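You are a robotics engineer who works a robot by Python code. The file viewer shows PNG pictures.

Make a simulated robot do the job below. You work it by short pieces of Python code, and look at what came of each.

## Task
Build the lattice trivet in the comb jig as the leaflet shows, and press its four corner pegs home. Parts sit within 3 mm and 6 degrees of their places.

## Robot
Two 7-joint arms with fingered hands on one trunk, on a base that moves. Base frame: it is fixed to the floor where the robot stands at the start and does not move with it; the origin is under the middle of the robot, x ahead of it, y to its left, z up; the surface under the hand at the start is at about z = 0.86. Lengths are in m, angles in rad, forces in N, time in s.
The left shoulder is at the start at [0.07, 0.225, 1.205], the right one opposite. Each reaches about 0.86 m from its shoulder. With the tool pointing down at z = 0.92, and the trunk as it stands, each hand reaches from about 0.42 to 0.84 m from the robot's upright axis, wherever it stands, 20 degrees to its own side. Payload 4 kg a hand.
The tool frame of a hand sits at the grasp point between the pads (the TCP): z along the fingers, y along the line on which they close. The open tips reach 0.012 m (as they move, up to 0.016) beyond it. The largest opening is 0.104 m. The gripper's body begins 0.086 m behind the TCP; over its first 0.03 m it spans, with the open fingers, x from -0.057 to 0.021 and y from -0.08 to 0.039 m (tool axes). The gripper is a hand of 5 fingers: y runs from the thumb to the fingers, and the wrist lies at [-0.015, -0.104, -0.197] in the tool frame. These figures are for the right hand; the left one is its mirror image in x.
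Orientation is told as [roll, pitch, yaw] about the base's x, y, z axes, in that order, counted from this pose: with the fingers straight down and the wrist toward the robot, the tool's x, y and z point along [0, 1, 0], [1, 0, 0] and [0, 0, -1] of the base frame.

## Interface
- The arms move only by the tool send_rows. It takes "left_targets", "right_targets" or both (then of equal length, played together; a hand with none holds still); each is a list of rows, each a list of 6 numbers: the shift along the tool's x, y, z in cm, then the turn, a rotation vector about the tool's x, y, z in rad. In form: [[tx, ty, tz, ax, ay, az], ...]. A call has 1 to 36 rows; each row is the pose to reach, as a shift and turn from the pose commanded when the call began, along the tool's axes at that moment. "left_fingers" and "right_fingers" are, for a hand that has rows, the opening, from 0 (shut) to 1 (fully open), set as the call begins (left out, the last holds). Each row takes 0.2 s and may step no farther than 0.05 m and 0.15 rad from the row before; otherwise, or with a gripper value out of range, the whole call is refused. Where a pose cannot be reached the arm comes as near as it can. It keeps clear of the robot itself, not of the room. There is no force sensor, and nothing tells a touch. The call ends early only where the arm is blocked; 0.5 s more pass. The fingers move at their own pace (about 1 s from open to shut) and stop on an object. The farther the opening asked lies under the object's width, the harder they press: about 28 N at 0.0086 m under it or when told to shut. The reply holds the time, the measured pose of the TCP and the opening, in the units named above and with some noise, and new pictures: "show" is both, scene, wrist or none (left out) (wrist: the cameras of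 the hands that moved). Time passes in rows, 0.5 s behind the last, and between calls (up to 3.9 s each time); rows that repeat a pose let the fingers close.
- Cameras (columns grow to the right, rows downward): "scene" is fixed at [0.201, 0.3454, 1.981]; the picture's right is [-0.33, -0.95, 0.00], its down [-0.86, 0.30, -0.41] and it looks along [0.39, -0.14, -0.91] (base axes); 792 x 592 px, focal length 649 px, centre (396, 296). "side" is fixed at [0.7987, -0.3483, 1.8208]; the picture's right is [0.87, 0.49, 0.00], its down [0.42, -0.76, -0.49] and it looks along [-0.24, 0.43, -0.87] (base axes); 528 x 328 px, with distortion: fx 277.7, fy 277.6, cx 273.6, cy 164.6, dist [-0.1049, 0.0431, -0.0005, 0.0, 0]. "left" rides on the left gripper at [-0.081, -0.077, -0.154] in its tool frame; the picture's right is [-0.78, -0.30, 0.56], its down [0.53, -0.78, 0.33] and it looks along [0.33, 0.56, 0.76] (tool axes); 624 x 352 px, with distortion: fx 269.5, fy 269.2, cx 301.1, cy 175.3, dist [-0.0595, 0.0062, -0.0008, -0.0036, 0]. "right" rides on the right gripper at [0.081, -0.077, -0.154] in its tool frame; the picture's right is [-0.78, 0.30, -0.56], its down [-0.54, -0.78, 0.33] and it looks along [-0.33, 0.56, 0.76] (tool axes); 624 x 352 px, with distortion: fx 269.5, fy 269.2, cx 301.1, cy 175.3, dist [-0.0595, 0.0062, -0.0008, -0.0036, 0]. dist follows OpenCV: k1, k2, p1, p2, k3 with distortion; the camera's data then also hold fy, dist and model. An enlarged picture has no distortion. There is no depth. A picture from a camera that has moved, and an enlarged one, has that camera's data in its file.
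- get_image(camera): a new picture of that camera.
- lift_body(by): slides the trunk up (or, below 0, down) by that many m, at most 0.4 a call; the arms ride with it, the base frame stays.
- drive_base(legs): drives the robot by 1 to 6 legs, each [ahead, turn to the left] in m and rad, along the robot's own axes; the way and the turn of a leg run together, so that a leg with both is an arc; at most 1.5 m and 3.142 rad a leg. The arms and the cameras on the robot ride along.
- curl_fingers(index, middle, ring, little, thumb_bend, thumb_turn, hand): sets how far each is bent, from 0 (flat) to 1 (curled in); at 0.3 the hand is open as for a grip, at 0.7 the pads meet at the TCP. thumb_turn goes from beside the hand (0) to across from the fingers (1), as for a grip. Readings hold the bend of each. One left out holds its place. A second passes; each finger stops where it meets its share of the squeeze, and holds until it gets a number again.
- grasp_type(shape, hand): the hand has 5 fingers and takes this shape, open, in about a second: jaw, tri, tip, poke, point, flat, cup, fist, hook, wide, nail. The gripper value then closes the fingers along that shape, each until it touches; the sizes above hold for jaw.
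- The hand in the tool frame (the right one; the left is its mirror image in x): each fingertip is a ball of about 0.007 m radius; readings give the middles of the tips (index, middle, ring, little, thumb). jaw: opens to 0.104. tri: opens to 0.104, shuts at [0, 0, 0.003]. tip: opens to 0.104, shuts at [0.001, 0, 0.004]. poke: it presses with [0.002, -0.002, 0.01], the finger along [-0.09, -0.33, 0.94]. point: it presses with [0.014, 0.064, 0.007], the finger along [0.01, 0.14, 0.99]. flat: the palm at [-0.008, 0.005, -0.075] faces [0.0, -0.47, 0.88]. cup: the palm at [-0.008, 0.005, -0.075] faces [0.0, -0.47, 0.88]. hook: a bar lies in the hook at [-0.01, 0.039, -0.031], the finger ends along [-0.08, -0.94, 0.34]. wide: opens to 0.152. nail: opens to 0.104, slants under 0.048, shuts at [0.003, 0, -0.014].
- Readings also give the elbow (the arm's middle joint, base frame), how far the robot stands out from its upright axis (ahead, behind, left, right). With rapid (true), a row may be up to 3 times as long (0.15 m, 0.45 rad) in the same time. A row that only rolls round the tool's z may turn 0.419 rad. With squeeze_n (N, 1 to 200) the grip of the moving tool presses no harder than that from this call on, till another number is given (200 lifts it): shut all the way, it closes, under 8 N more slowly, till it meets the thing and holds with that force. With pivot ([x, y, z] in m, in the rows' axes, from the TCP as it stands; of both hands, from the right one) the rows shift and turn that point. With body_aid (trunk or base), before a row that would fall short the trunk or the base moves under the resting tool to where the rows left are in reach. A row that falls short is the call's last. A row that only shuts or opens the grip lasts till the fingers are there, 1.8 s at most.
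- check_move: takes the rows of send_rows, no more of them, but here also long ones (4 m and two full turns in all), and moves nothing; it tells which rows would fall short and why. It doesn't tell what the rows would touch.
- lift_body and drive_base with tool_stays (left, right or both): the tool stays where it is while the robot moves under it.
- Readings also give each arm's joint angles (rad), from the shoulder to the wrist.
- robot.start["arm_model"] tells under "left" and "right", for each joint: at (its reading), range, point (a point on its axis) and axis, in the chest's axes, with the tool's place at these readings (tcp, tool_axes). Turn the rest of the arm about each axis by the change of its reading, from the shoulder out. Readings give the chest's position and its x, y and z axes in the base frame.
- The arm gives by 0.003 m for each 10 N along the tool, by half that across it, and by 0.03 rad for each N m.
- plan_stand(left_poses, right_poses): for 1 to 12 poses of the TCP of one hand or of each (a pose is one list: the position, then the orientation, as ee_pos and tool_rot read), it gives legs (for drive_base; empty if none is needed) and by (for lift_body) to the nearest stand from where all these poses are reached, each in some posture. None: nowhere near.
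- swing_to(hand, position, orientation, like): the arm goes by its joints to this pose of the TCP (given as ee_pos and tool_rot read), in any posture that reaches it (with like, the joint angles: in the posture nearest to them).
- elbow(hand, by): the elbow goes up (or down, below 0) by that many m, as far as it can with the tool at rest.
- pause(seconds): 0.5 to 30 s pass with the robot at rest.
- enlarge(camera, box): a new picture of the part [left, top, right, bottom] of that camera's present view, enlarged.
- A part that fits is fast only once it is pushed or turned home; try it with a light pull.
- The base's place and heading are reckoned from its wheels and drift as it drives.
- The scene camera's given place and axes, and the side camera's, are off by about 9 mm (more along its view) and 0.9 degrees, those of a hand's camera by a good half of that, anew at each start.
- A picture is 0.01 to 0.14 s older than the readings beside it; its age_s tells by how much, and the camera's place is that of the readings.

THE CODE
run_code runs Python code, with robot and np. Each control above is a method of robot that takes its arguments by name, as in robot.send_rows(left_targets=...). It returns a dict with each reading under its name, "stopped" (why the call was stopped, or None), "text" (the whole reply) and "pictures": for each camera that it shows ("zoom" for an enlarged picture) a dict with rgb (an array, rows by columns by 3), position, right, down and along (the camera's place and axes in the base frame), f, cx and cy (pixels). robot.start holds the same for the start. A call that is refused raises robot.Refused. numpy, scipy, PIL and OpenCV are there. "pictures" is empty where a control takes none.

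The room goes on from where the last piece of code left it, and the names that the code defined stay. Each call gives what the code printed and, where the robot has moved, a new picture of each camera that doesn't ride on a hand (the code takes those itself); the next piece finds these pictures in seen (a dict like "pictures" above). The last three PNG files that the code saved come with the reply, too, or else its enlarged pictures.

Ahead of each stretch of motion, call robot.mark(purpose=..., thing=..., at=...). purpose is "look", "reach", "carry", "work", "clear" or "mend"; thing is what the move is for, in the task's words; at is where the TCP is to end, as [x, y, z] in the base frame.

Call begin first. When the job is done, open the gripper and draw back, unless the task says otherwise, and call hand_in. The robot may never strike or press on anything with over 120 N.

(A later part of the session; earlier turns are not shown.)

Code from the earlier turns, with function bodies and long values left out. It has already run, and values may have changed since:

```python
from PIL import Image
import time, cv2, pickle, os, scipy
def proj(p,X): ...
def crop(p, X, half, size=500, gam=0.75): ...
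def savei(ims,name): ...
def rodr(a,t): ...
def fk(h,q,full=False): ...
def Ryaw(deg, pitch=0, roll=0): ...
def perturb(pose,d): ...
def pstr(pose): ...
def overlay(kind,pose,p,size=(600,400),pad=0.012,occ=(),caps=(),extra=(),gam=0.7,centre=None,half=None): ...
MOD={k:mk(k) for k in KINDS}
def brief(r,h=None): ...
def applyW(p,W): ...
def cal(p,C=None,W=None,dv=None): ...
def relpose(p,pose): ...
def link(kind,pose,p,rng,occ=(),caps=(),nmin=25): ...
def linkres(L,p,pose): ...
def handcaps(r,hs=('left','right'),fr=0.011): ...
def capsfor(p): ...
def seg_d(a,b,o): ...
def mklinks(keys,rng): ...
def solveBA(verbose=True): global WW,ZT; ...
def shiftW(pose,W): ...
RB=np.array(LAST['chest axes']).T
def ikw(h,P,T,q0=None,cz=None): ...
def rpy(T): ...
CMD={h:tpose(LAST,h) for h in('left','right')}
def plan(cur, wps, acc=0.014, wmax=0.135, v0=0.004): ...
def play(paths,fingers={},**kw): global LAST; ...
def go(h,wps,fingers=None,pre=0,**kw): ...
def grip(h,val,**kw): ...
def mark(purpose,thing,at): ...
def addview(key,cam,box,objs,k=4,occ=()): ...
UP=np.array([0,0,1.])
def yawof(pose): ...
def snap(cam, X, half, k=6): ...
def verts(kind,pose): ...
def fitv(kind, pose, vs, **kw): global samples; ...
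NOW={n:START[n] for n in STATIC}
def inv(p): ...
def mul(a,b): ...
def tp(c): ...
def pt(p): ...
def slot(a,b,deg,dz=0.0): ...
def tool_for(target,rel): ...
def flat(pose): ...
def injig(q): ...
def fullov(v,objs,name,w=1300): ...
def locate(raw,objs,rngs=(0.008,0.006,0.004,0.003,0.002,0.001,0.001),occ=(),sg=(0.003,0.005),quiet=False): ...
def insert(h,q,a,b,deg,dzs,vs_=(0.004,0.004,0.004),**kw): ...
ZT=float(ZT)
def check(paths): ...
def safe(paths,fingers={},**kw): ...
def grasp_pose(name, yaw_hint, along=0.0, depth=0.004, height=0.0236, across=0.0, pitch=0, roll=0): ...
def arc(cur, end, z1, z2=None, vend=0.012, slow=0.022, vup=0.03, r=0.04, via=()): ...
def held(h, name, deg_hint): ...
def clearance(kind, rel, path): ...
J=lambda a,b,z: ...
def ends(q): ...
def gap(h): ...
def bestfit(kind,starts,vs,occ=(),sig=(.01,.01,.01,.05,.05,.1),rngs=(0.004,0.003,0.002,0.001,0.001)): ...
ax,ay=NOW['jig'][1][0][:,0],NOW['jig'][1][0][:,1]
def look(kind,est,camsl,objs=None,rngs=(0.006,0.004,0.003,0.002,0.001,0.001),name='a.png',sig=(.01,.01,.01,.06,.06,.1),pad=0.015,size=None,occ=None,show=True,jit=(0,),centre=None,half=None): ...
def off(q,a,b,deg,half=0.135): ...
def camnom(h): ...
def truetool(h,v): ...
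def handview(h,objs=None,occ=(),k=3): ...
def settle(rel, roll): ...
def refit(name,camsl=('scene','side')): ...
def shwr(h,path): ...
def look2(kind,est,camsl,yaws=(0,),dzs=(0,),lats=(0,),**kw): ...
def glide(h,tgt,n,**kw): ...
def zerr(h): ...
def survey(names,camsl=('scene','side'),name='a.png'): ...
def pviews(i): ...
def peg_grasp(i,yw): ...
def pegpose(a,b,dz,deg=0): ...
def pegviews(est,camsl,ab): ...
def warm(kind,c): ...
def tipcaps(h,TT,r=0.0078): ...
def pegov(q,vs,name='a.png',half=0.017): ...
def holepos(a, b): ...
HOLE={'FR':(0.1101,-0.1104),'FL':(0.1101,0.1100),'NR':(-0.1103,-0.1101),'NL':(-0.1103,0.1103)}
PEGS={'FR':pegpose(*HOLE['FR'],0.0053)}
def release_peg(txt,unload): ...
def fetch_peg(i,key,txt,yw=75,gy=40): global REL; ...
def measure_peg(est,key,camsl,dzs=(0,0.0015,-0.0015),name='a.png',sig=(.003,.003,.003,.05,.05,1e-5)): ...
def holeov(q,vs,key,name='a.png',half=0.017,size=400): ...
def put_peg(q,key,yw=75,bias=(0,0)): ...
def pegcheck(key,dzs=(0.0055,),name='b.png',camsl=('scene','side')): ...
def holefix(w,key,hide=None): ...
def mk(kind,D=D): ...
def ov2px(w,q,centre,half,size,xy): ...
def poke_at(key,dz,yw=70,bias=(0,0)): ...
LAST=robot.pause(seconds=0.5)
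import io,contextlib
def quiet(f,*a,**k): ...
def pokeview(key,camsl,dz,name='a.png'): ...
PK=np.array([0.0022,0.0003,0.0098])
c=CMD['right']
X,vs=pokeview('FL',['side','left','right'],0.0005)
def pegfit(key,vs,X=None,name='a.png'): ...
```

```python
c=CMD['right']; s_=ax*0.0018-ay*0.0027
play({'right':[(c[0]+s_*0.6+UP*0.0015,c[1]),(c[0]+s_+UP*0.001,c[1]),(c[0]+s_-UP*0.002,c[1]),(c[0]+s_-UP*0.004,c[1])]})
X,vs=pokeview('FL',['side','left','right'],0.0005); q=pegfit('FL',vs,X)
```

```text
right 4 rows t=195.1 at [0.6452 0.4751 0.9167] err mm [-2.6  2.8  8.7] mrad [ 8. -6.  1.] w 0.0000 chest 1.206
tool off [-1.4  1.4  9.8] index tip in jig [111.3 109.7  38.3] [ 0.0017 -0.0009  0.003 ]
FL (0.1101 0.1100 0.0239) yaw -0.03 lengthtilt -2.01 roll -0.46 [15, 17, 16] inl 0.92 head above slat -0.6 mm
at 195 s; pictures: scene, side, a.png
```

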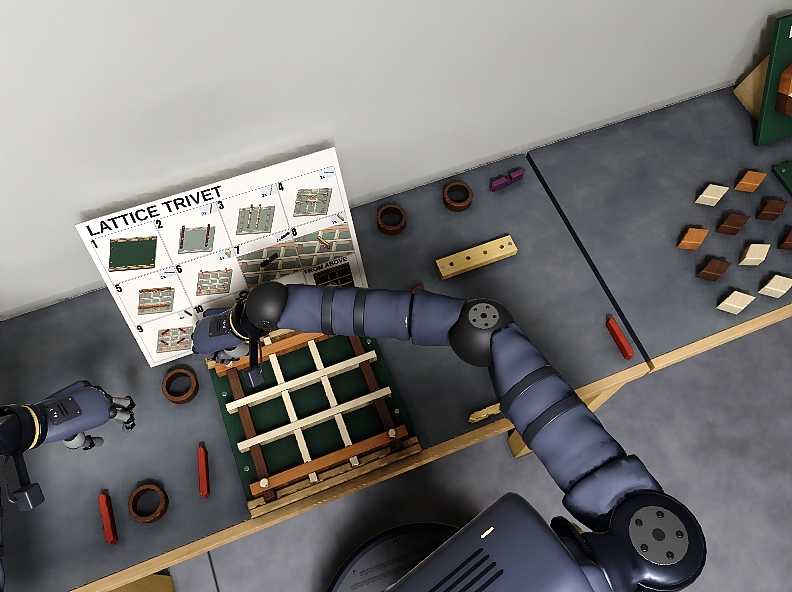

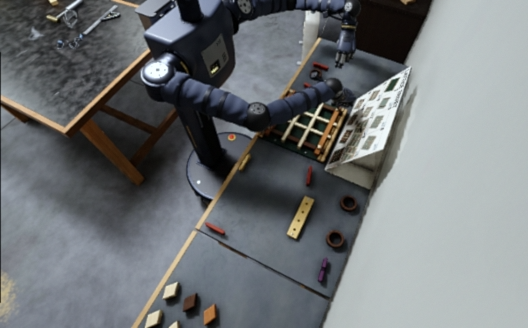

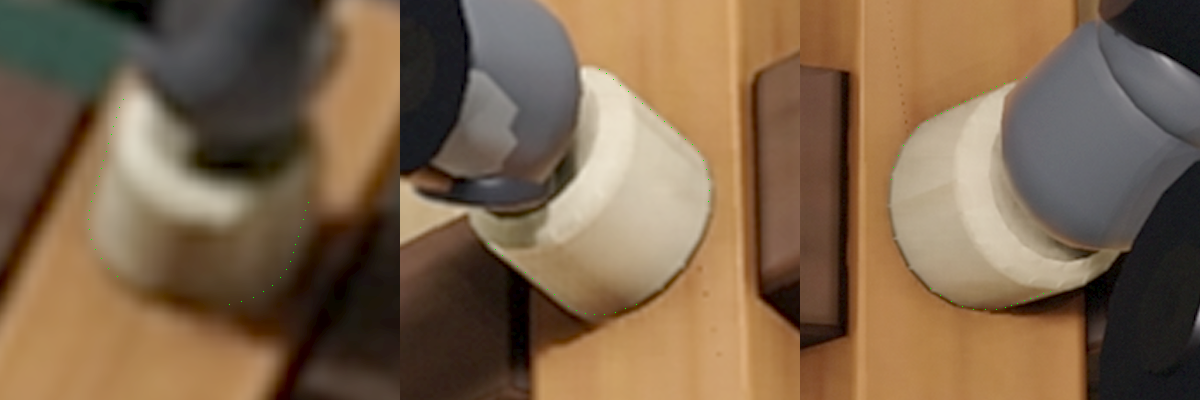

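```python
def jac(h,q):
    p,T,pts,axs=fk(h,np.array(q),True); return np.vstack([RB@np.cross(axs,p+T@PK-pts).T,RB@axs.T])
from scipy.optimize import nnls
obs=[([1.433,-0.096,-1.576,1.033,1.51,-0.867,-0.108],[-2.2,2.5,9.0,8,-6,1],30)]
obs=[(LAST['right_joint angles'],[-2.2,2.5,9.0,8,-6,1],30)]
Jq=jac('right',obs[0][0]); tau=Jq.T@np.array([0,0,30,0,0,0]); print('tau',tau)
for groups in ([[0,1,2,3],[4,5,6]],[[0,1],[2,3],[4,5,6]]):
    A=np.array([(Jq[:,g]@tau[g])*1000 for g in groups]).T; Wt=np.array([1,1,1,.3,.3,.3]); cmp_,rn=nnls(A*Wt[:,None],np.array(obs[0][1])*Wt); print(cmp_,A@cmp_)
CJ=np.zeros(7)
for g,v_ in zip(groups,cmp_): CJ[g]=v_
for key,yw in(('NL',70),('NR',70),('FR',70)):
    tg=poke_at(key,0); qj=ikw('right',*tg,q0=LAST['right_joint angles'])[0]; Jq=jac('right',qj); print(key,qj.round(2),(Jq@(CJ*(Jq.T@[0,0,30,0,0,0]))*1000).round(1))
PEGS['FL']=pegpose(*HOLE['FL'],0)
Hv=poke_at('NL',0.011); mark('reach','near left corner peg',poke_at('NL',0.006)[0]); c=CMD['right']
safe({'right':plan(c,[(c[0]+UP*0.036,c[1],0.02,0.018),(Hv[0]+UP*0.014,Hv[1],0.045,0.013),(Hv[0],Hv[1],0.012)])})
X,vs=pokeview('NL',['scene','left','right'],0.006)
savei(pegcheck('FL',(0,0.002,0.004)),'b.png')
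```

```text
tau [14.8424 -2.2712 11.0089  1.7821  0.8317  3.1182  0.3136]
[0.0006 0.    ] [ 2.1172  2.5163  7.5362  7.4556 -8.7595  1.3322]
[0.0004 0.0011 0.    ] [ 1.1732  3.3874  7.5333 12.2585 -4.5501  0.7017]
NL [ 1.43  0.02 -1.73  1.87  0.92 -0.98  0.82] [ 0.6  3.6  6.8 14.  -3.1  0.9]
NR [ 1.35  0.77 -1.68  2.33  1.   -0.9   0.47] [  1.9   2.4   5.1   8.9 -10.6   2.5]
FR [ 1.39  0.51 -1.57  1.48  1.61 -0.85 -0.32] [  3.4   3.2   9.   12.3 -12.7   0.3]
right 10 rows t=198.1 at [0.4249 0.4639 0.9324] err mm [-0.1  0.   0.2] mrad [-3. -2. -1.] w 0.0000 chest 1.208
tool off [ 2.1 -2.3 -0.1] index tip in jig [-109.6  107.3   53.3] [ 0.0032 -0.0007  0.0023]
FL (0.1106 0.1100 0.0240) yaw -0.00 lengthtilt 0.14 roll 0.46 [54, 33] 0.89
at 198 s; pictures: scene, side, a.png, b.png
```

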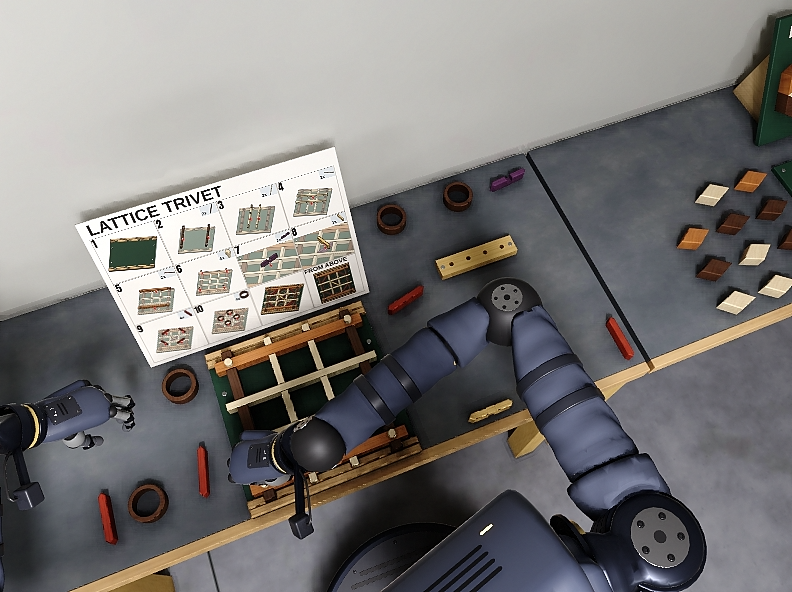

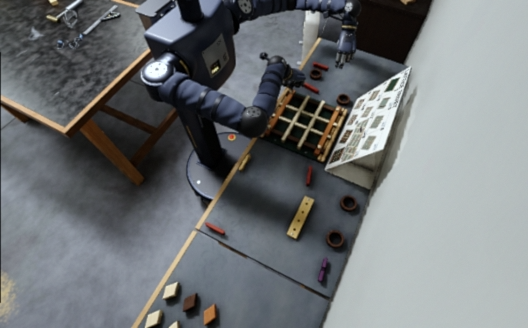

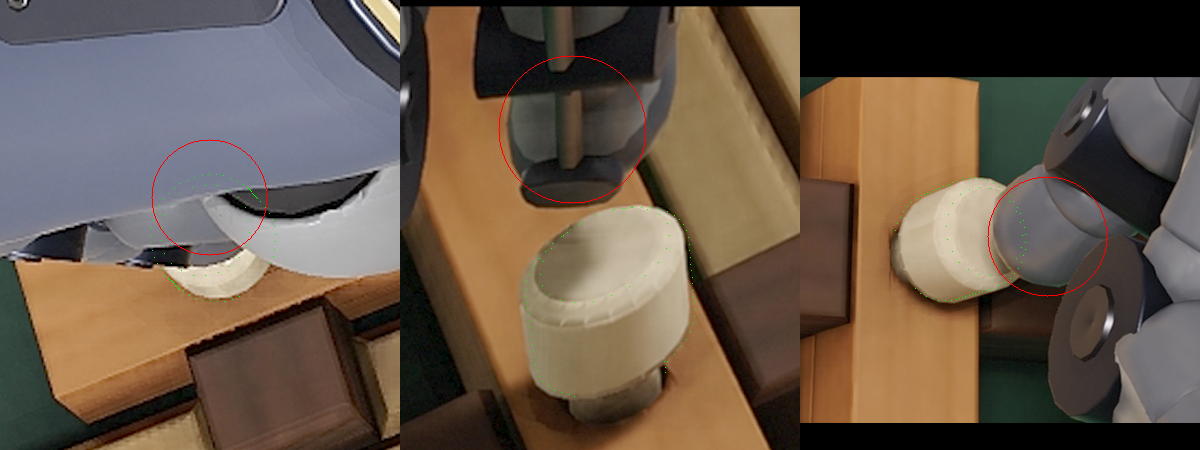

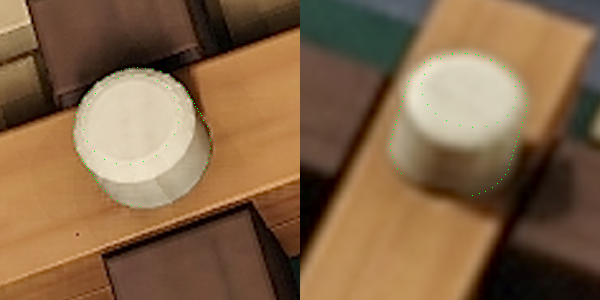

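```python
def press(key,X,comp,extra=0.0125):
    c=CMD['right']; xj=injig((np.eye(3),X))[1]+[0,0.0015,0]; e=np.array([HOLE[key][0]-xj[0],HOLE[key][1]-xj[1]]); gap_=xj[2]-0.007-0.0404; tot=xj[2]-0.007-0.0344+extra
    s0_=ax*e[0]+ay*e[1]; s1_=s0_+ax*comp[0]+ay*comp[1]
    return go('right',[(c[0]+s0_-UP*gap_,c[1],0.004,0.001),(c[0]+s1_-UP*(gap_+0.011),c[1],0.0035,0.001),(c[0]+s1_-UP*tot,c[1],0.0035)])
mark('work','near left corner peg',poke_at('NL',0)[0]); press('NL',X,(0.001,-0.0032))
X,vs=pokeview('NL',['scene','left','right'],0.0); q=pegfit('NL',vs[1:],X)
```

```text
right 7 rows t=199.8 at [0.4246 0.4645 0.9179] err mm [-0.8  2.3 10.1] mrad [ 9. -3.  0.] w 0.0000 chest 1.208
tool off [1.3 0.  9.7] index tip in jig [-109.6  107.7   39.4] [ 0.0027 -0.0009  0.0016]
NL (-0.1099 0.1101 0.0239) yaw 0.00 lengthtilt 0.48 roll -0.41 [31, 16] inl 1.00 head above slat -0.6 mm
at 200 s; pictures: scene, side, a.png
```

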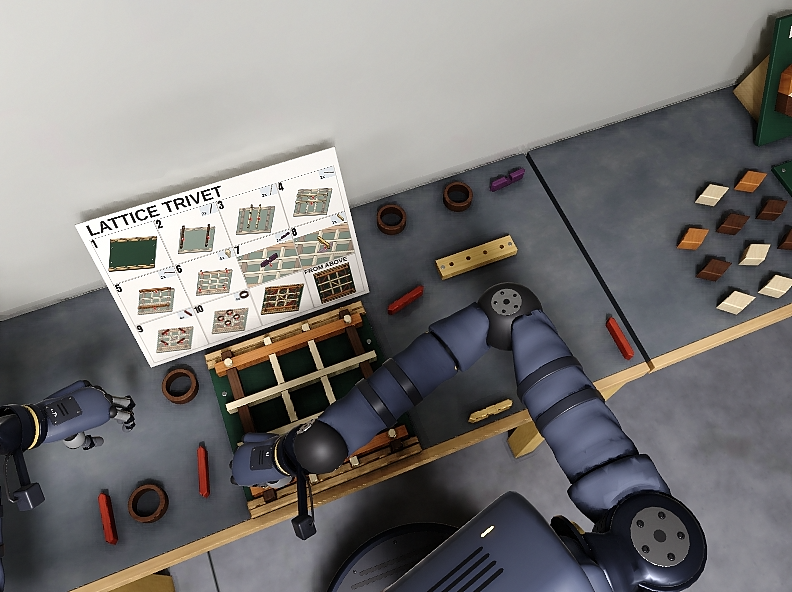

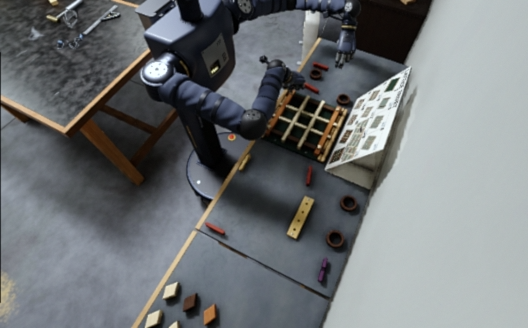

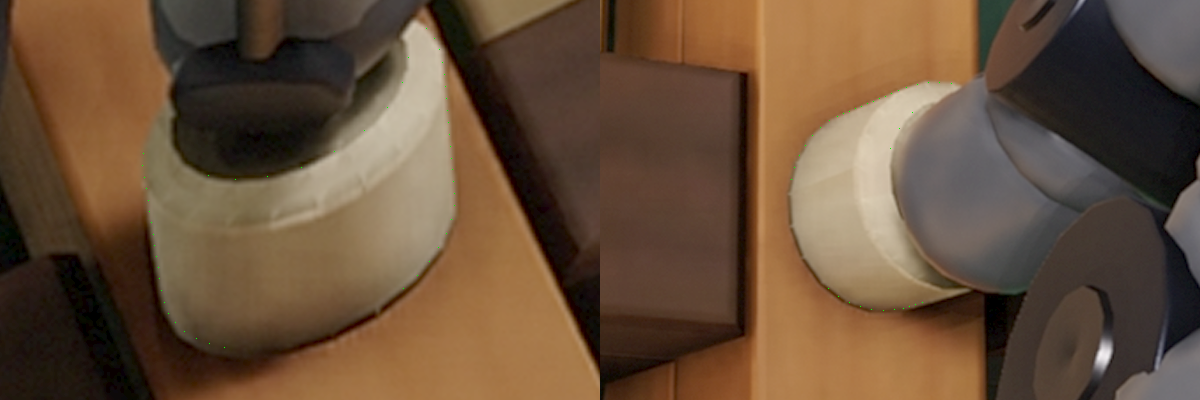

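```python
PEGS['NL']=pegpose(*HOLE['NL'],0)
def next_press(key,txt,bias,comp,camsl):
    Hv=poke_at(key,0.011,bias=bias); mark('reach',txt,poke_at(key,0.006)[0]); c=CMD['right']
    safe({'right':plan(c,[(c[0]+UP*0.036,c[1],0.02,0.018),(Hv[0]+UP*0.014,Hv[1],0.045,0.013),(Hv[0],Hv[1],0.012)])})
    X,vs=pokeview(key,camsl,0.006,name='b.png'); xj=injig((np.eye(3),X))[1]; assert np.abs(xj[:2]-HOLE[key]).max()<0.005
    mark('work',txt,poke_at(key,0)[0]); press(key,X,comp)
    X,vs=pokeview(key,camsl,0.0); return pegfit(key,vs,X)
q=next_press('NR','near right corner peg',(-0.0015,0),(0.0,-0.0025),['side','right'])
```

```text
right 10 rows t=202.1 at [0.4326 0.2426 0.9322] err mm [-0.1 -1.   0. ] mrad [-5. -1.  0.] w 0.0000 chest 1.207
tool off [ 2.9 -0.8  0.1] index tip in jig [-108.5 -110.1   52.2] [0.0022 0.0014 0.0036]
right 7 rows t=203.9 at [0.4313 0.2416 0.9171] err mm [0.2 2.1 8.2] mrad [  4. -10.   1.] w 0.0000 chest 1.207
tool off [4.  1.3 7.9] index tip in jig [-111.4 -116.1   38.6] [ 0.0027 -0.0033  0.0017]
NR (-0.1109 -0.1105 0.0236) yaw -0.01 lengthtilt -1.18 roll -0.16 [12, 20] inl 0.97 head above slat -0.9 mm
at 204 s; pictures: scene, side, b.png, a.png
```

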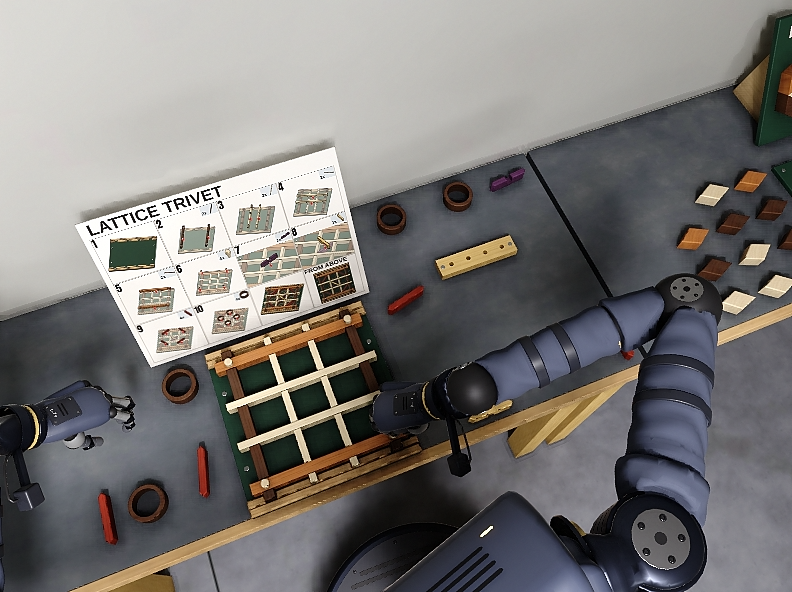

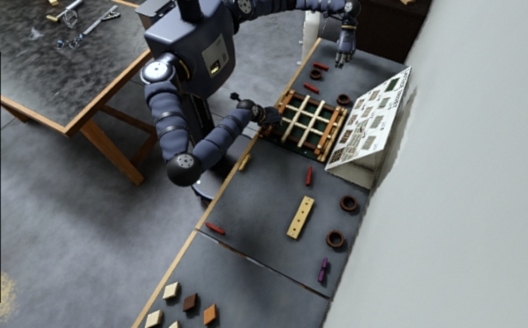

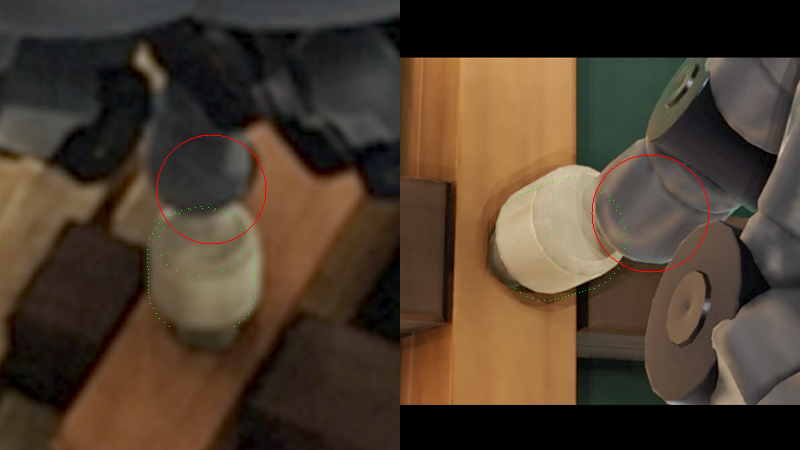

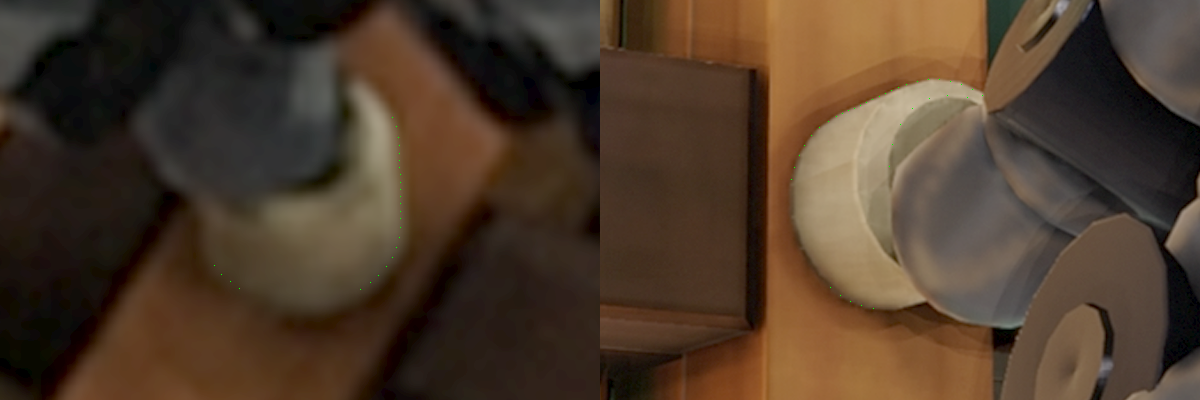

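```python
PEGS['NR']=pegpose(*HOLE['NR'],0)
q=next_press('FR','far right corner peg',(0.0,0),(0.0003,-0.002),['scene','side','right'])
```

```text
right 10 rows t=206.4 at [0.6554 0.2522 0.9329] err mm [ 1.  -0.3  0.7] mrad [-2. -2.  0.] w 0.0000 chest 1.203
tool off [ 1.4 -0.2  1.1] index tip in jig [ 112.  -110.8   54. ] [0.0017 0.0004 0.0028]
right 8 rows t=208.4 at [0.6526 0.2518 0.9172] err mm [-0.3  2.5 10.2] mrad [ 5. -8. -1.] w 0.0000 chest 1.202
tool off [ 1.3  2.7 10.9] index tip in jig [ 108.  -113.6   39.7] [ 0.0029 -0.003   0.0017]
FR (0.1100 -0.1104 0.0238) yaw 0.00 lengthtilt -0.22 roll 0.30 [13, 9, 13] inl 0.97 head above slat -0.7 mm
at 208 s; pictures: scene, side, b.png, a.png
```

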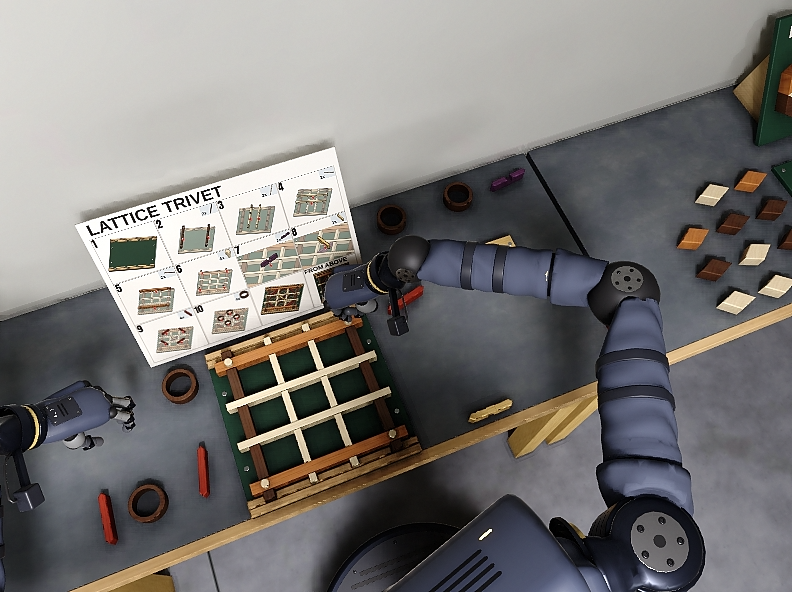

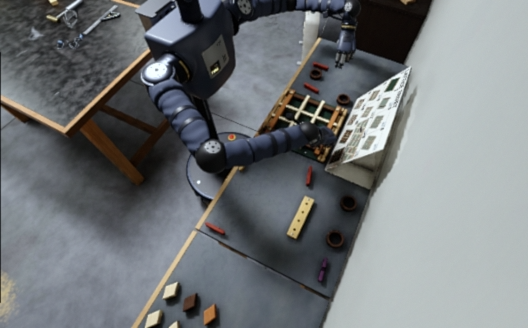

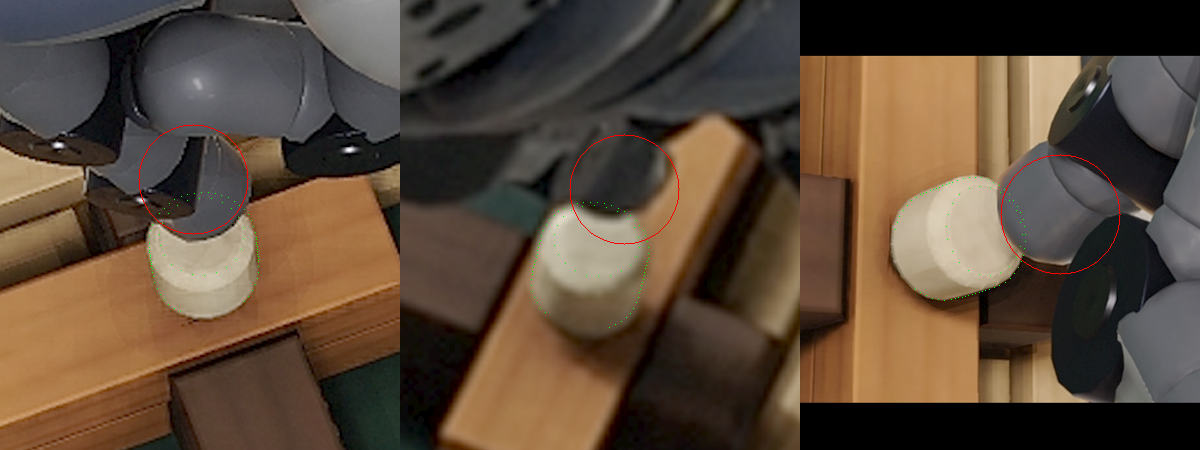

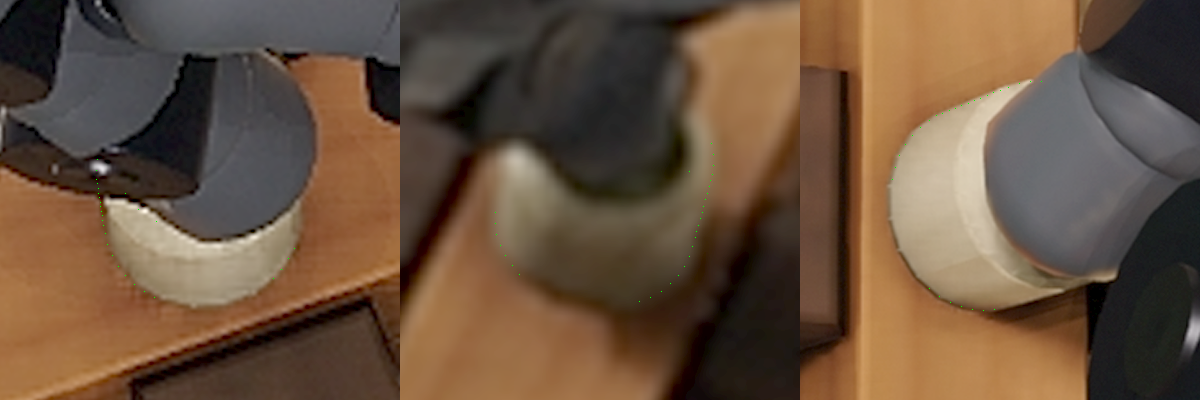

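```python
PEGS['FR']=pegpose(*HOLE['FR'],0)
T=Ryaw(70); G=(J(*HOLE['FR'],0.024+0.0105)-T[:,1]*0.001-ax*0.001,T); c=CMD['right']
mark('reach','far right corner peg (light pull)',G[0])
go('right',[(G[0]+UP*0.028,T,0.015)])
LAST=robot.grasp_type(shape='tri',hand='right')
go('right',[(G[0],T,0.006)],fingers=0.24,squeeze_n=5); print(LAST['right_fingertips'])
grip('right',0.0); print(LAST['right_fingertips'])
def corner(tag):
    v,TT=quiet(handview,'right',[n for n in NOW if n in('jig','ringLF','redR1','redL1','ringLN','darkA','crossN','orR')])
    ws=[cal(snap(c,J(*HOLE['FR'],0.02),0.03)) for c in('scene','side')]; m=snap('right',J(*HOLE['FR'],0.02),0.03); m['dv']=v['dv']; ws.append(cal(m)); print(tag,'tool z in jig',injig((np.eye(3),TT[0]))[1]); return ws
wA=corner('before')
mark('work','far right corner peg (light pull)',G[0]+UP*0.003)
glide('right',(G[0]+UP*0.003,T),2); wB=corner('pulled')
savei([[crop(w,J(0.112,-0.115,0.022),0.024,400,0.6) for w in ws] for ws in(wA,wB)],'a.png')
```

```text
right 3 rows t=209.5 at [0.6515 0.2523 0.9395] err mm [ 0.4 -0.3  0.5] mrad [-4. -2.  0.] w 0.0000 chest 1.206
right 5 rows t=212.2 at [0.6512 0.2524 0.9106] err mm [ 0.1 -0.2 -0.4] mrad [-4. -2.  0.] w 0.0291 chest 1.206
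[[0.0096, 0.0182, 0.004], [-0.0077, 0.0192, 0.0032], [-0.0247, -0.0067, -0.0555], [-0.0362, -0.0079, -0.0626], [-0.0004, -0.0238, 0.0036]]
right 1 rows t=213.7 at [0.6511 0.2526 0.9105] err mm [ 0.   0.  -0.5] mrad [-4. -2.  0.] w 0.0069 chest 1.206
[[0.0079, 0.0068, 0.0039], [-0.0078, 0.0108, 0.0039], [-0.0257, -0.0064, -0.0589], [-0.0359, -0.0082, -0.0653], [0.0007, -0.0133, 0.0028]]
before tool z in jig [ 0.1097 -0.1112  0.0352]
right 2 rows t=214.4 at [0.6513 0.2534 0.9136] err mm [ 0.2  0.8 -0.4] mrad [-6. -1.  0.] w 0.0069 chest 1.206
pulled tool z in jig [ 0.1098 -0.1108  0.0376]
at 214 s; pictures: scene, side, a.png
```

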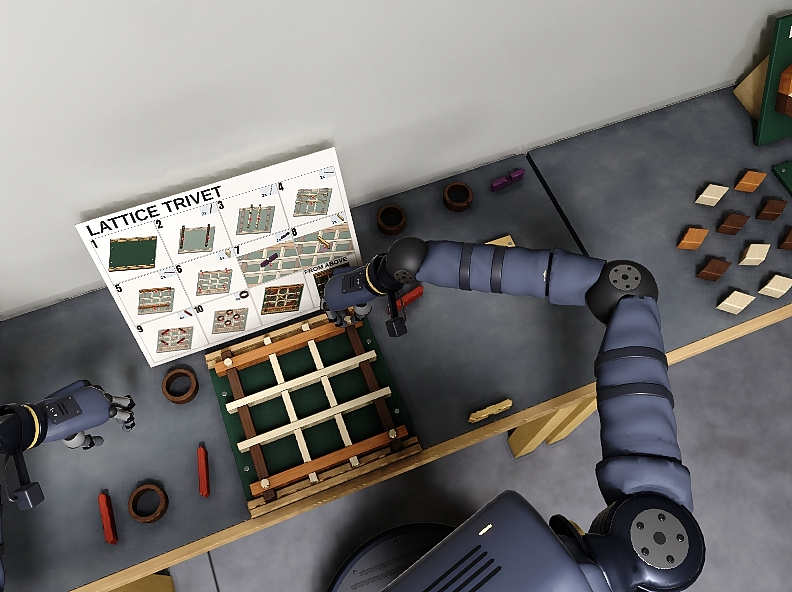

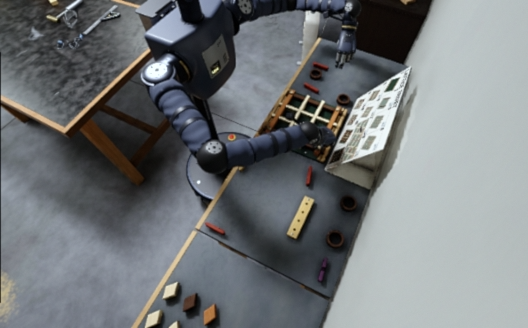

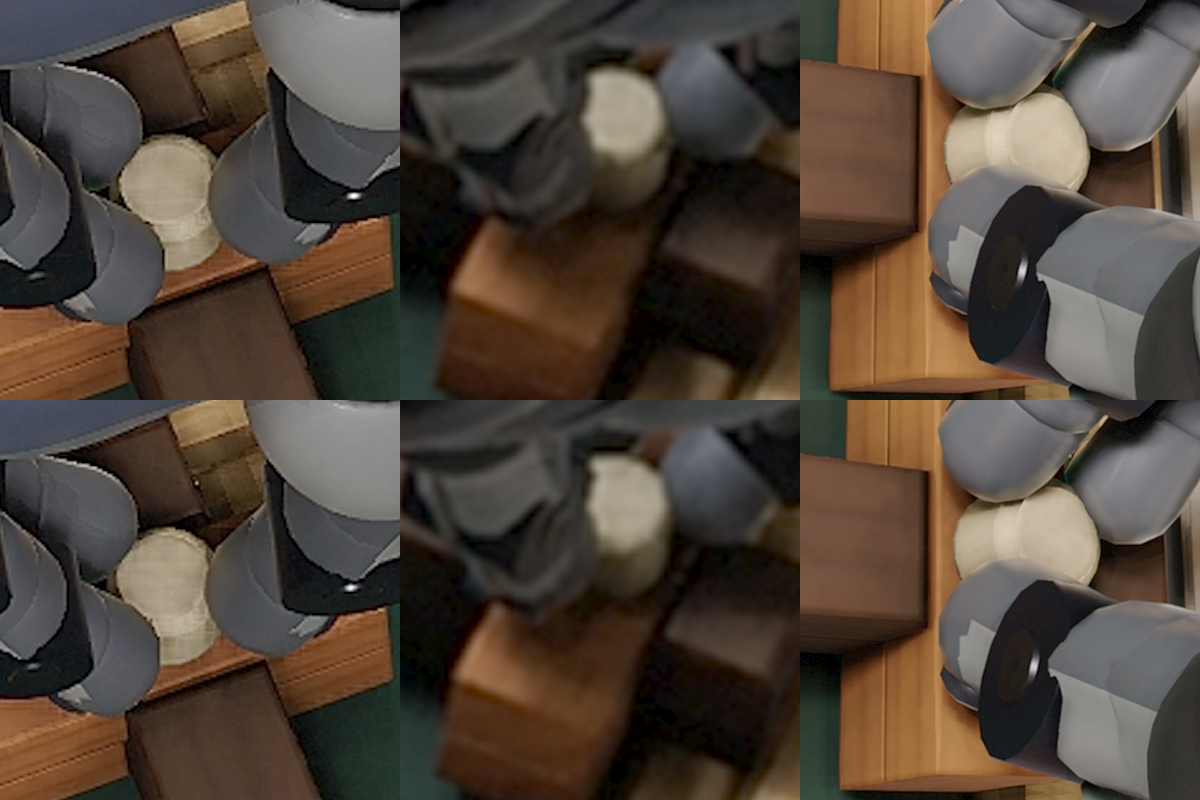

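```python
glide('right',(G[0]-UP*0.001,T),2)
mark('clear','far right corner peg',G[0]+UP*0.035); grip('right',0.24)
c=CMD['right']; go('right',[(c[0]+UP*0.038-ax*0.008,c[1],0.015)])
LAST=robot.grasp_type(shape='tip',hand='right'); print(LAST['right_fingertips'])
PINCH={'right':np.array([0.0007,-0.0009,0.0035]),'left':np.array([-0.0007,-0.0009,0.0035])}; BH=0.0228
def pinch_pose(h,name,yaw_hint,along=0.0,below=0.006,pitch=3,roll=0,height=BH,exact=False):
    ps=NOW[name][1]; yw=yawof(ps); yw=yaw_hint if exact else yw+180*round((yaw_hint-yw)/180); T=Ryaw(yw,pitch,roll)
    return (ps[1]*[1,1,0]+UP*(ZT+height-below)+Ryaw(yw)[:,0]*along-T@PINCH[h],T)
G=pinch_pose('right','purple',10,along=0.0135,pitch=4,roll=-18); mark('reach','purple brace',G[0]); c=CMD['right']
path=plan(c,[(np.array([0.66,0.08,0.965]),Ryaw(35,2,-8),0.045,0.08),(G[0]+UP*0.055-ax*0.015,G[1],0.045,0.03),(G[0]+UP*0.026,G[1],0.015)])
print(shwr('right',path+[G]),len(path))
assert check({'right':path+[G]})
safe({'right':path},{'right':0.26},squeeze_n=8); brief(LAST,'right')
def tipview(h,name,objs=None,png='a.png',half=0.06):
    v,TT=handview(h,objs); P,T=TT; tips=np.array(LAST[h+'_fingertips']); kind,ps=NOW[name]
    im=overlay(kind,ps,v,(600,500),centre=(P+ps[1])/2,half=half,gam=0.6); k=500/(2*half*v['f']/np.linalg.norm(ps[1]-v['position']))
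    for t in tips[[0,4]]:
        X=P+T@t; u=(proj(v,X)-proj(v,(P+ps[1])/2))*k+[300,250]; cv2.circle(im,(int(u[0]),int(u[1])),int(0.007*v['f']/((X-v['position'])@v['along'])*k),(255,0,0),1)
    Image.fromarray(im).save(png); return TT
TT=tipview('right','purple')
```

```text
right 2 rows t=215.2 at [0.6516 0.2533 0.9116] err mm [0.5 0.7 1.6] mrad [-4. -2.  0.] w 0.0070 chest 1.206
right 1 rows t=216.7 at [0.6518 0.2537 0.911 ] err mm [0.7 1.1 1. ] mrad [-4. -2.  0.] w 0.0243 chest 1.206
right 4 rows t=218.0 at [0.6435 0.2516 0.9482] err mm [ 0.4 -0.6  0.2] mrad [-5. -4.  0.] w 0.0243 chest 1.206
[[0.002, 0.059, 0.0024], [-0.0088, -0.0037, -0.0455], [-0.0256, -0.007, -0.0546], [-0.0365, -0.008, -0.0619], [0.001, -0.0579, 0.0027]]
(np.float64(0.427), np.float64(0.619)) 15
right 15 rows t=222.7 at [ 0.8584 -0.1421  0.9116] err mm [ 1.2 -0.8  0.5] mrad [-4.  0.  2.] w 0.0285 chest 1.202
t 222.7 stopped None base [0.0818, 0.2713, 0.006] chest z 1.2015
right [0.8584, -0.1421, 0.9116] [-0.318, -0.069, 0.169] w 0.0285 tip q [1.489, 0.609, -1.847, 0.728, 1.389, -0.588, 0.079] elbow [0.4322, -0.1263, 1.1708]
  tips [[0.0012, 0.0196, 0.0031], [-0.0091, -0.0031, -0.047], [-0.0256, -0.007, -0.0546], [-0.0365, -0.008, -0.0619], [-0.0003, -0.021, 0.0031]] bend [0.6, 0.93, 0.95, 0.96, 0.59, 1.0]
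 located right [-0.6 -0.8 -1.1  1.1  1.3  1.3] [('purple', 124, 0.96), ('ringR2', 271, 1.0)]
 tool is off its command by [0.3 1.5 1.8] [-1. -3.  3.]
at 223 s; pictures: scene, side, a.png
```

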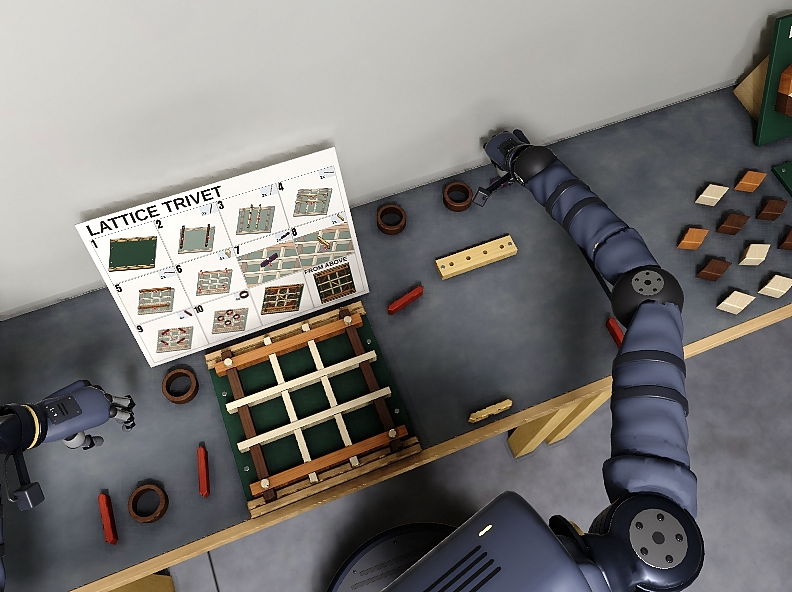

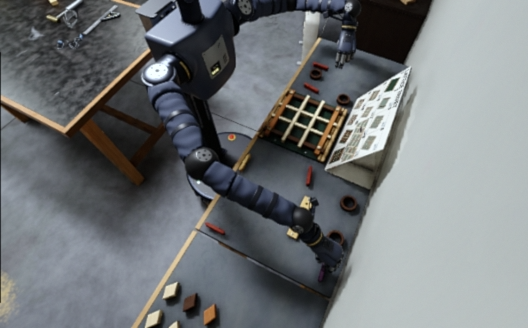

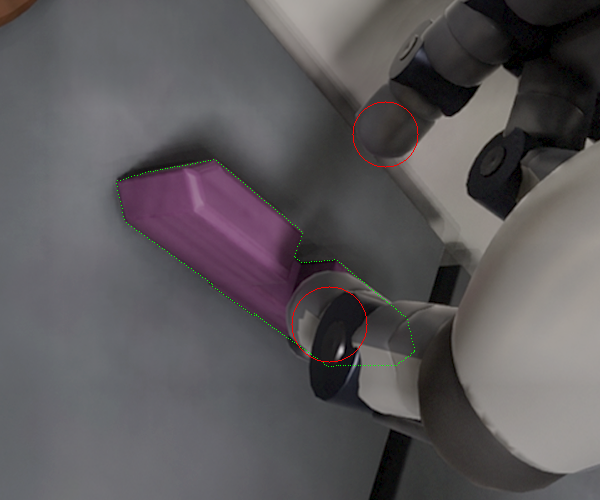

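```python
G2=(G[0]-np.array([0.0005,0.0008,0.0013]),G[1]); go('right',[(G2[0],G2[1],0.008)])
grip('right',0.0); print(LAST['right_fingertips'][0],LAST['right_fingertips'][4])
def tgap(h): t=np.array(LAST[h+'_fingertips']); return t[0,1]-t[4,1]-0.014
print(tgap('right')); assert 0.005<tgap('right')<0.014
ps=NOW.pop('purple')[1]; REL=mul(inv(tp(G)),ps); c=CMD['right']
Hv=tool_for(slot(0,0,45,0.030),REL); mark('carry','purple brace',tool_for(slot(0,0,45,0.002),REL)[0])
path=plan(c,[(c[0]+UP*0.06-ax*0.012,c[1],0.025,0.04),(np.array([0.63,0.10,0.97]),Ryaw(30,4,-18),0.045,0.09),(Hv[0]+UP*0.035,Hv[1],0.045,0.033),(Hv[0],Hv[1],0.018)])
safe({'right':path}); print(LAST['right_fingertips'][0],LAST['right_fingertips'][4])
def tipcaps(h,TT,r=0.0078):
    P,T=TT; tips=np.array(LAST[h+'_fingertips']); out=[]
    for i in([0,1,4] if LAST[h+'_shape']=='tri' else [0,4]):
        d=np.array([0,0.5 if i<4 else -0.5,-0.87]); out.append((P+T@tips[i],P+T@(tips[i]+d*0.02),r if i<4 else r+0.001))
    return out
def look3(kind,est,camsl,h,yaws=(0,),dzs=(0,),rolls=(0,),name='a.png',sig=(.005,.005,.005,.1,.1,.1),half=0.055):
    vs=[]; 
    for cm in camsl:
        if cm in('scene','side'): vs.append(cal(snap(cm,verts(kind,est),0.015)))
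        else:
            v,TT=quiet(handview,cm,None,[(MOD[kind],est)]); vs.append(v)
            if cm==h: print('tool off',((TT[0]-CMD[h][0])*1000).round(1))
    occ=[(MOD[NOW[n][0]],NOW[n][1]) for n in NOW if np.linalg.norm(NOW[n][1][1]-est[1])<0.2]
    st_=[]
    for y in yaws:
        for dz in dzs:
            for ro in rolls:
                piv=est[1]+est[0][:,2]*0.017; Rr=rodr(UP,np.radians(y))@rodr(est[0][:,1],np.radians(ro)); st_.append((Rr@est[0],Rr@(est[1]-piv)+piv+UP*dz))
    q,info=bestfit(kind,st_,vs,rngs=(0.005,0.003,0.002,0.001,0.001),occ=occ,sig=sig)
    print(kind,'in jig',pstr(injig(q)),info['n'],'inl %.2f'%info['inl'],'sd',(info['sd']*1000).round(1),'| expected',pstr(injig(est)))
    savei([overlay(kind,q,v,(1200//len(vs),400),caps=capsfor(v),occ=occ,centre=q[1]+UP*0.008,half=half) for v in vs],name); return q,vs,info
q,vs,info=look3('purple',mul(tp(CMD['right']),REL),['scene','side','right'],'right',yaws=(-4,0,4),rolls=(-5,0,5))
```

```text
right 4 rows t=223.9 at [ 0.8572 -0.1423  0.8845] err mm [ 0.5 -0.2  0.7] mrad [-1.  1.  1.] w 0.0285 chest 1.202
right 1 rows t=225.6 at [ 0.857  -0.1426  0.8849] err mm [ 0.3 -0.5  1.1] mrad [-2.  0.  3.] w 0.0115 chest 1.202
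[0.0019, 0.0106, 0.0034] [-0.0001, -0.0128, 0.0023]
0.0094
right 20 rows t=230.0 at [0.5271 0.3698 0.9259] err mm [-1.   0.6 -1.1] mrad [2. 0. 4.] w 0.0114 chest 1.204
[0.0019, 0.0106, 0.0034] [-0.0006, -0.0117, 0.002]
tool off [ 1.3 -2.8  1.3]
purple in jig (0.0013 -0.0007 0.0294) yaw 47.73 lengthtilt 2.96 roll -1.87 [0, 155, 67] inl 0.89 sd [0.2 0.2 0.2 8.6 9.5 5.1] | expected (0.0000 0.0000 0.0300) yaw 45.00 lengthtilt 0.00 roll 0.00
at 230 s; pictures: scene, side, a.png
```

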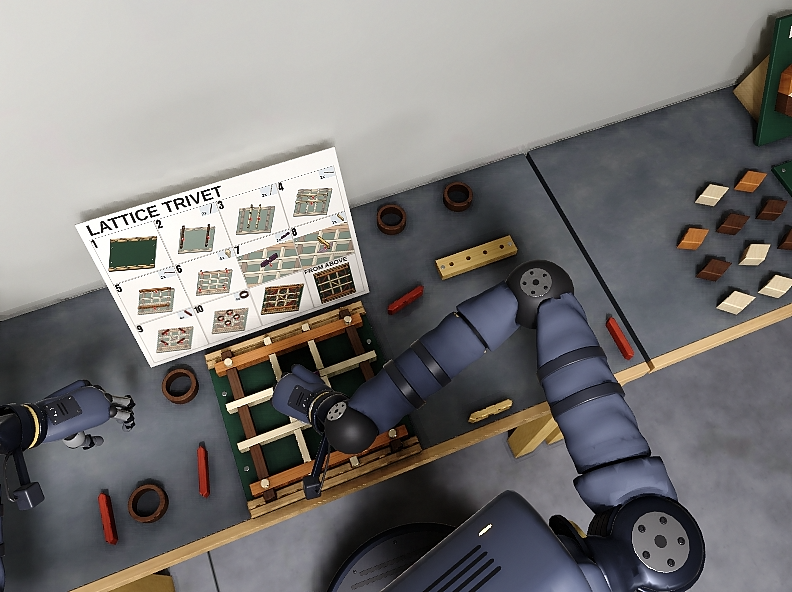

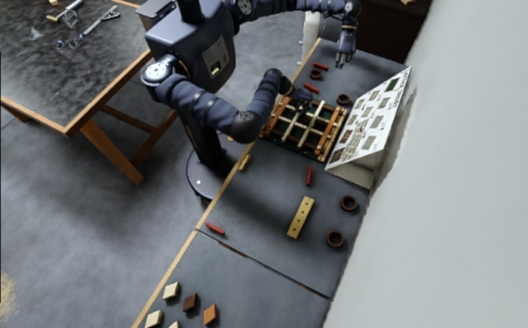

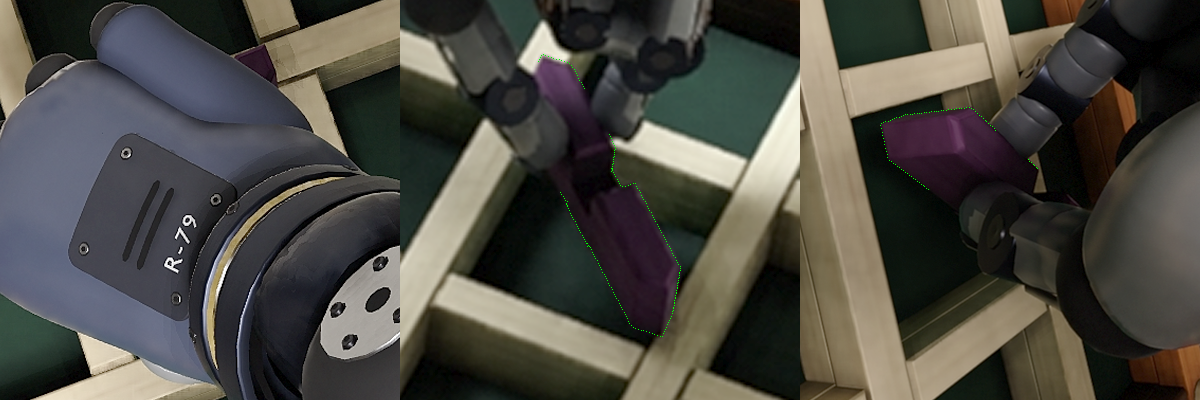

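```python
def offb(q,a,b,deg,l=0.0415):
    d=mul(inv(slot(a,b,deg)),q); return max(np.abs((d[0]@np.array([0,s*l,0])+d[1]-[0,s*l,0])[:2]).max() for s in(-1,1))
REL=mul(inv(tp(CMD['right'])),q); glide('right',tool_for(slot(0,0,45,0.0265),REL),3)
q,vs,info=look3('purple',mul(tp(CMD['right']),REL),['left','side','right'],'right',yaws=(-2,0,2)); print('off',offb(q,0,0,45))
def sink(h,q,a,b,deg,final,first=0.0195):
    rel=mul(inv(tp(CMD[h])),q); z0=injig(q)[1][2]
    go(h,[(*tool_for(slot(a,b,deg,min(z0,0.0255)),rel),0.0015,0.0005),(*tool_for(slot(a,b,deg,first),rel),0.0025)])
    if zerr(h)>0.0022: print('CAUGHT'); return False
    go(h,[(*tool_for(slot(a,b,deg,final),rel),0.005)]); return True
if offb(q,0,0,45)<0.0015 and info['inl']>0.8:
    ok=sink('right',q,0,0,45,0.002)
    q,vs,info=look3('purple',slot(0,0,45,0.002 if ok else 0.023),['left','side','right'],'right',dzs=(0,0.004),name='b.png')
```

```text
right 3 rows t=230.9 at [0.5272 0.3709 0.9248] err mm [ 0.3 -0.7  1.6] mrad [3. 1. 3.] w 0.0114 chest 1.204
tool off [ 1.6 -2.7  2.2]
purple in jig (0.0005 -0.0001 0.0273) yaw 44.84 lengthtilt -0.52 roll 0.08 [77, 153, 66] inl 0.91 sd [0.1 0.1 0.1 5.1 5.  1.7] | expected (0.0000 0.0000 0.0265) yaw 45.00 lengthtilt 0.00 roll 0.00
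off 0.000430771993997707
right 4 rows t=232.2 at [0.5275 0.3716 0.9161] err mm [1.  0.1 0.6] mrad [ 0.  3. -0.] w 0.0081 chest 1.204
right 4 rows t=233.5 at [0.5256 0.3718 0.9015] err mm [-0.9  0.3  3.5] mrad [ 1.  0. -0.] w 0.0087 chest 1.202
tool off [ 1.5 -2.7  4.7]
purple in jig (0.0054 -0.0008 0.0085) yaw 44.47 lengthtilt -11.41 roll -4.02 [20, 115, 13] inl 0.40 sd [ 0.2  0.2  0.3 12.   9.5  4.2] | expected (0.0000 0.0000 0.0020) yaw 45.00 lengthtilt 0.00 roll 0.00
at 233 s; pictures: scene, side, a.png, b.png
```

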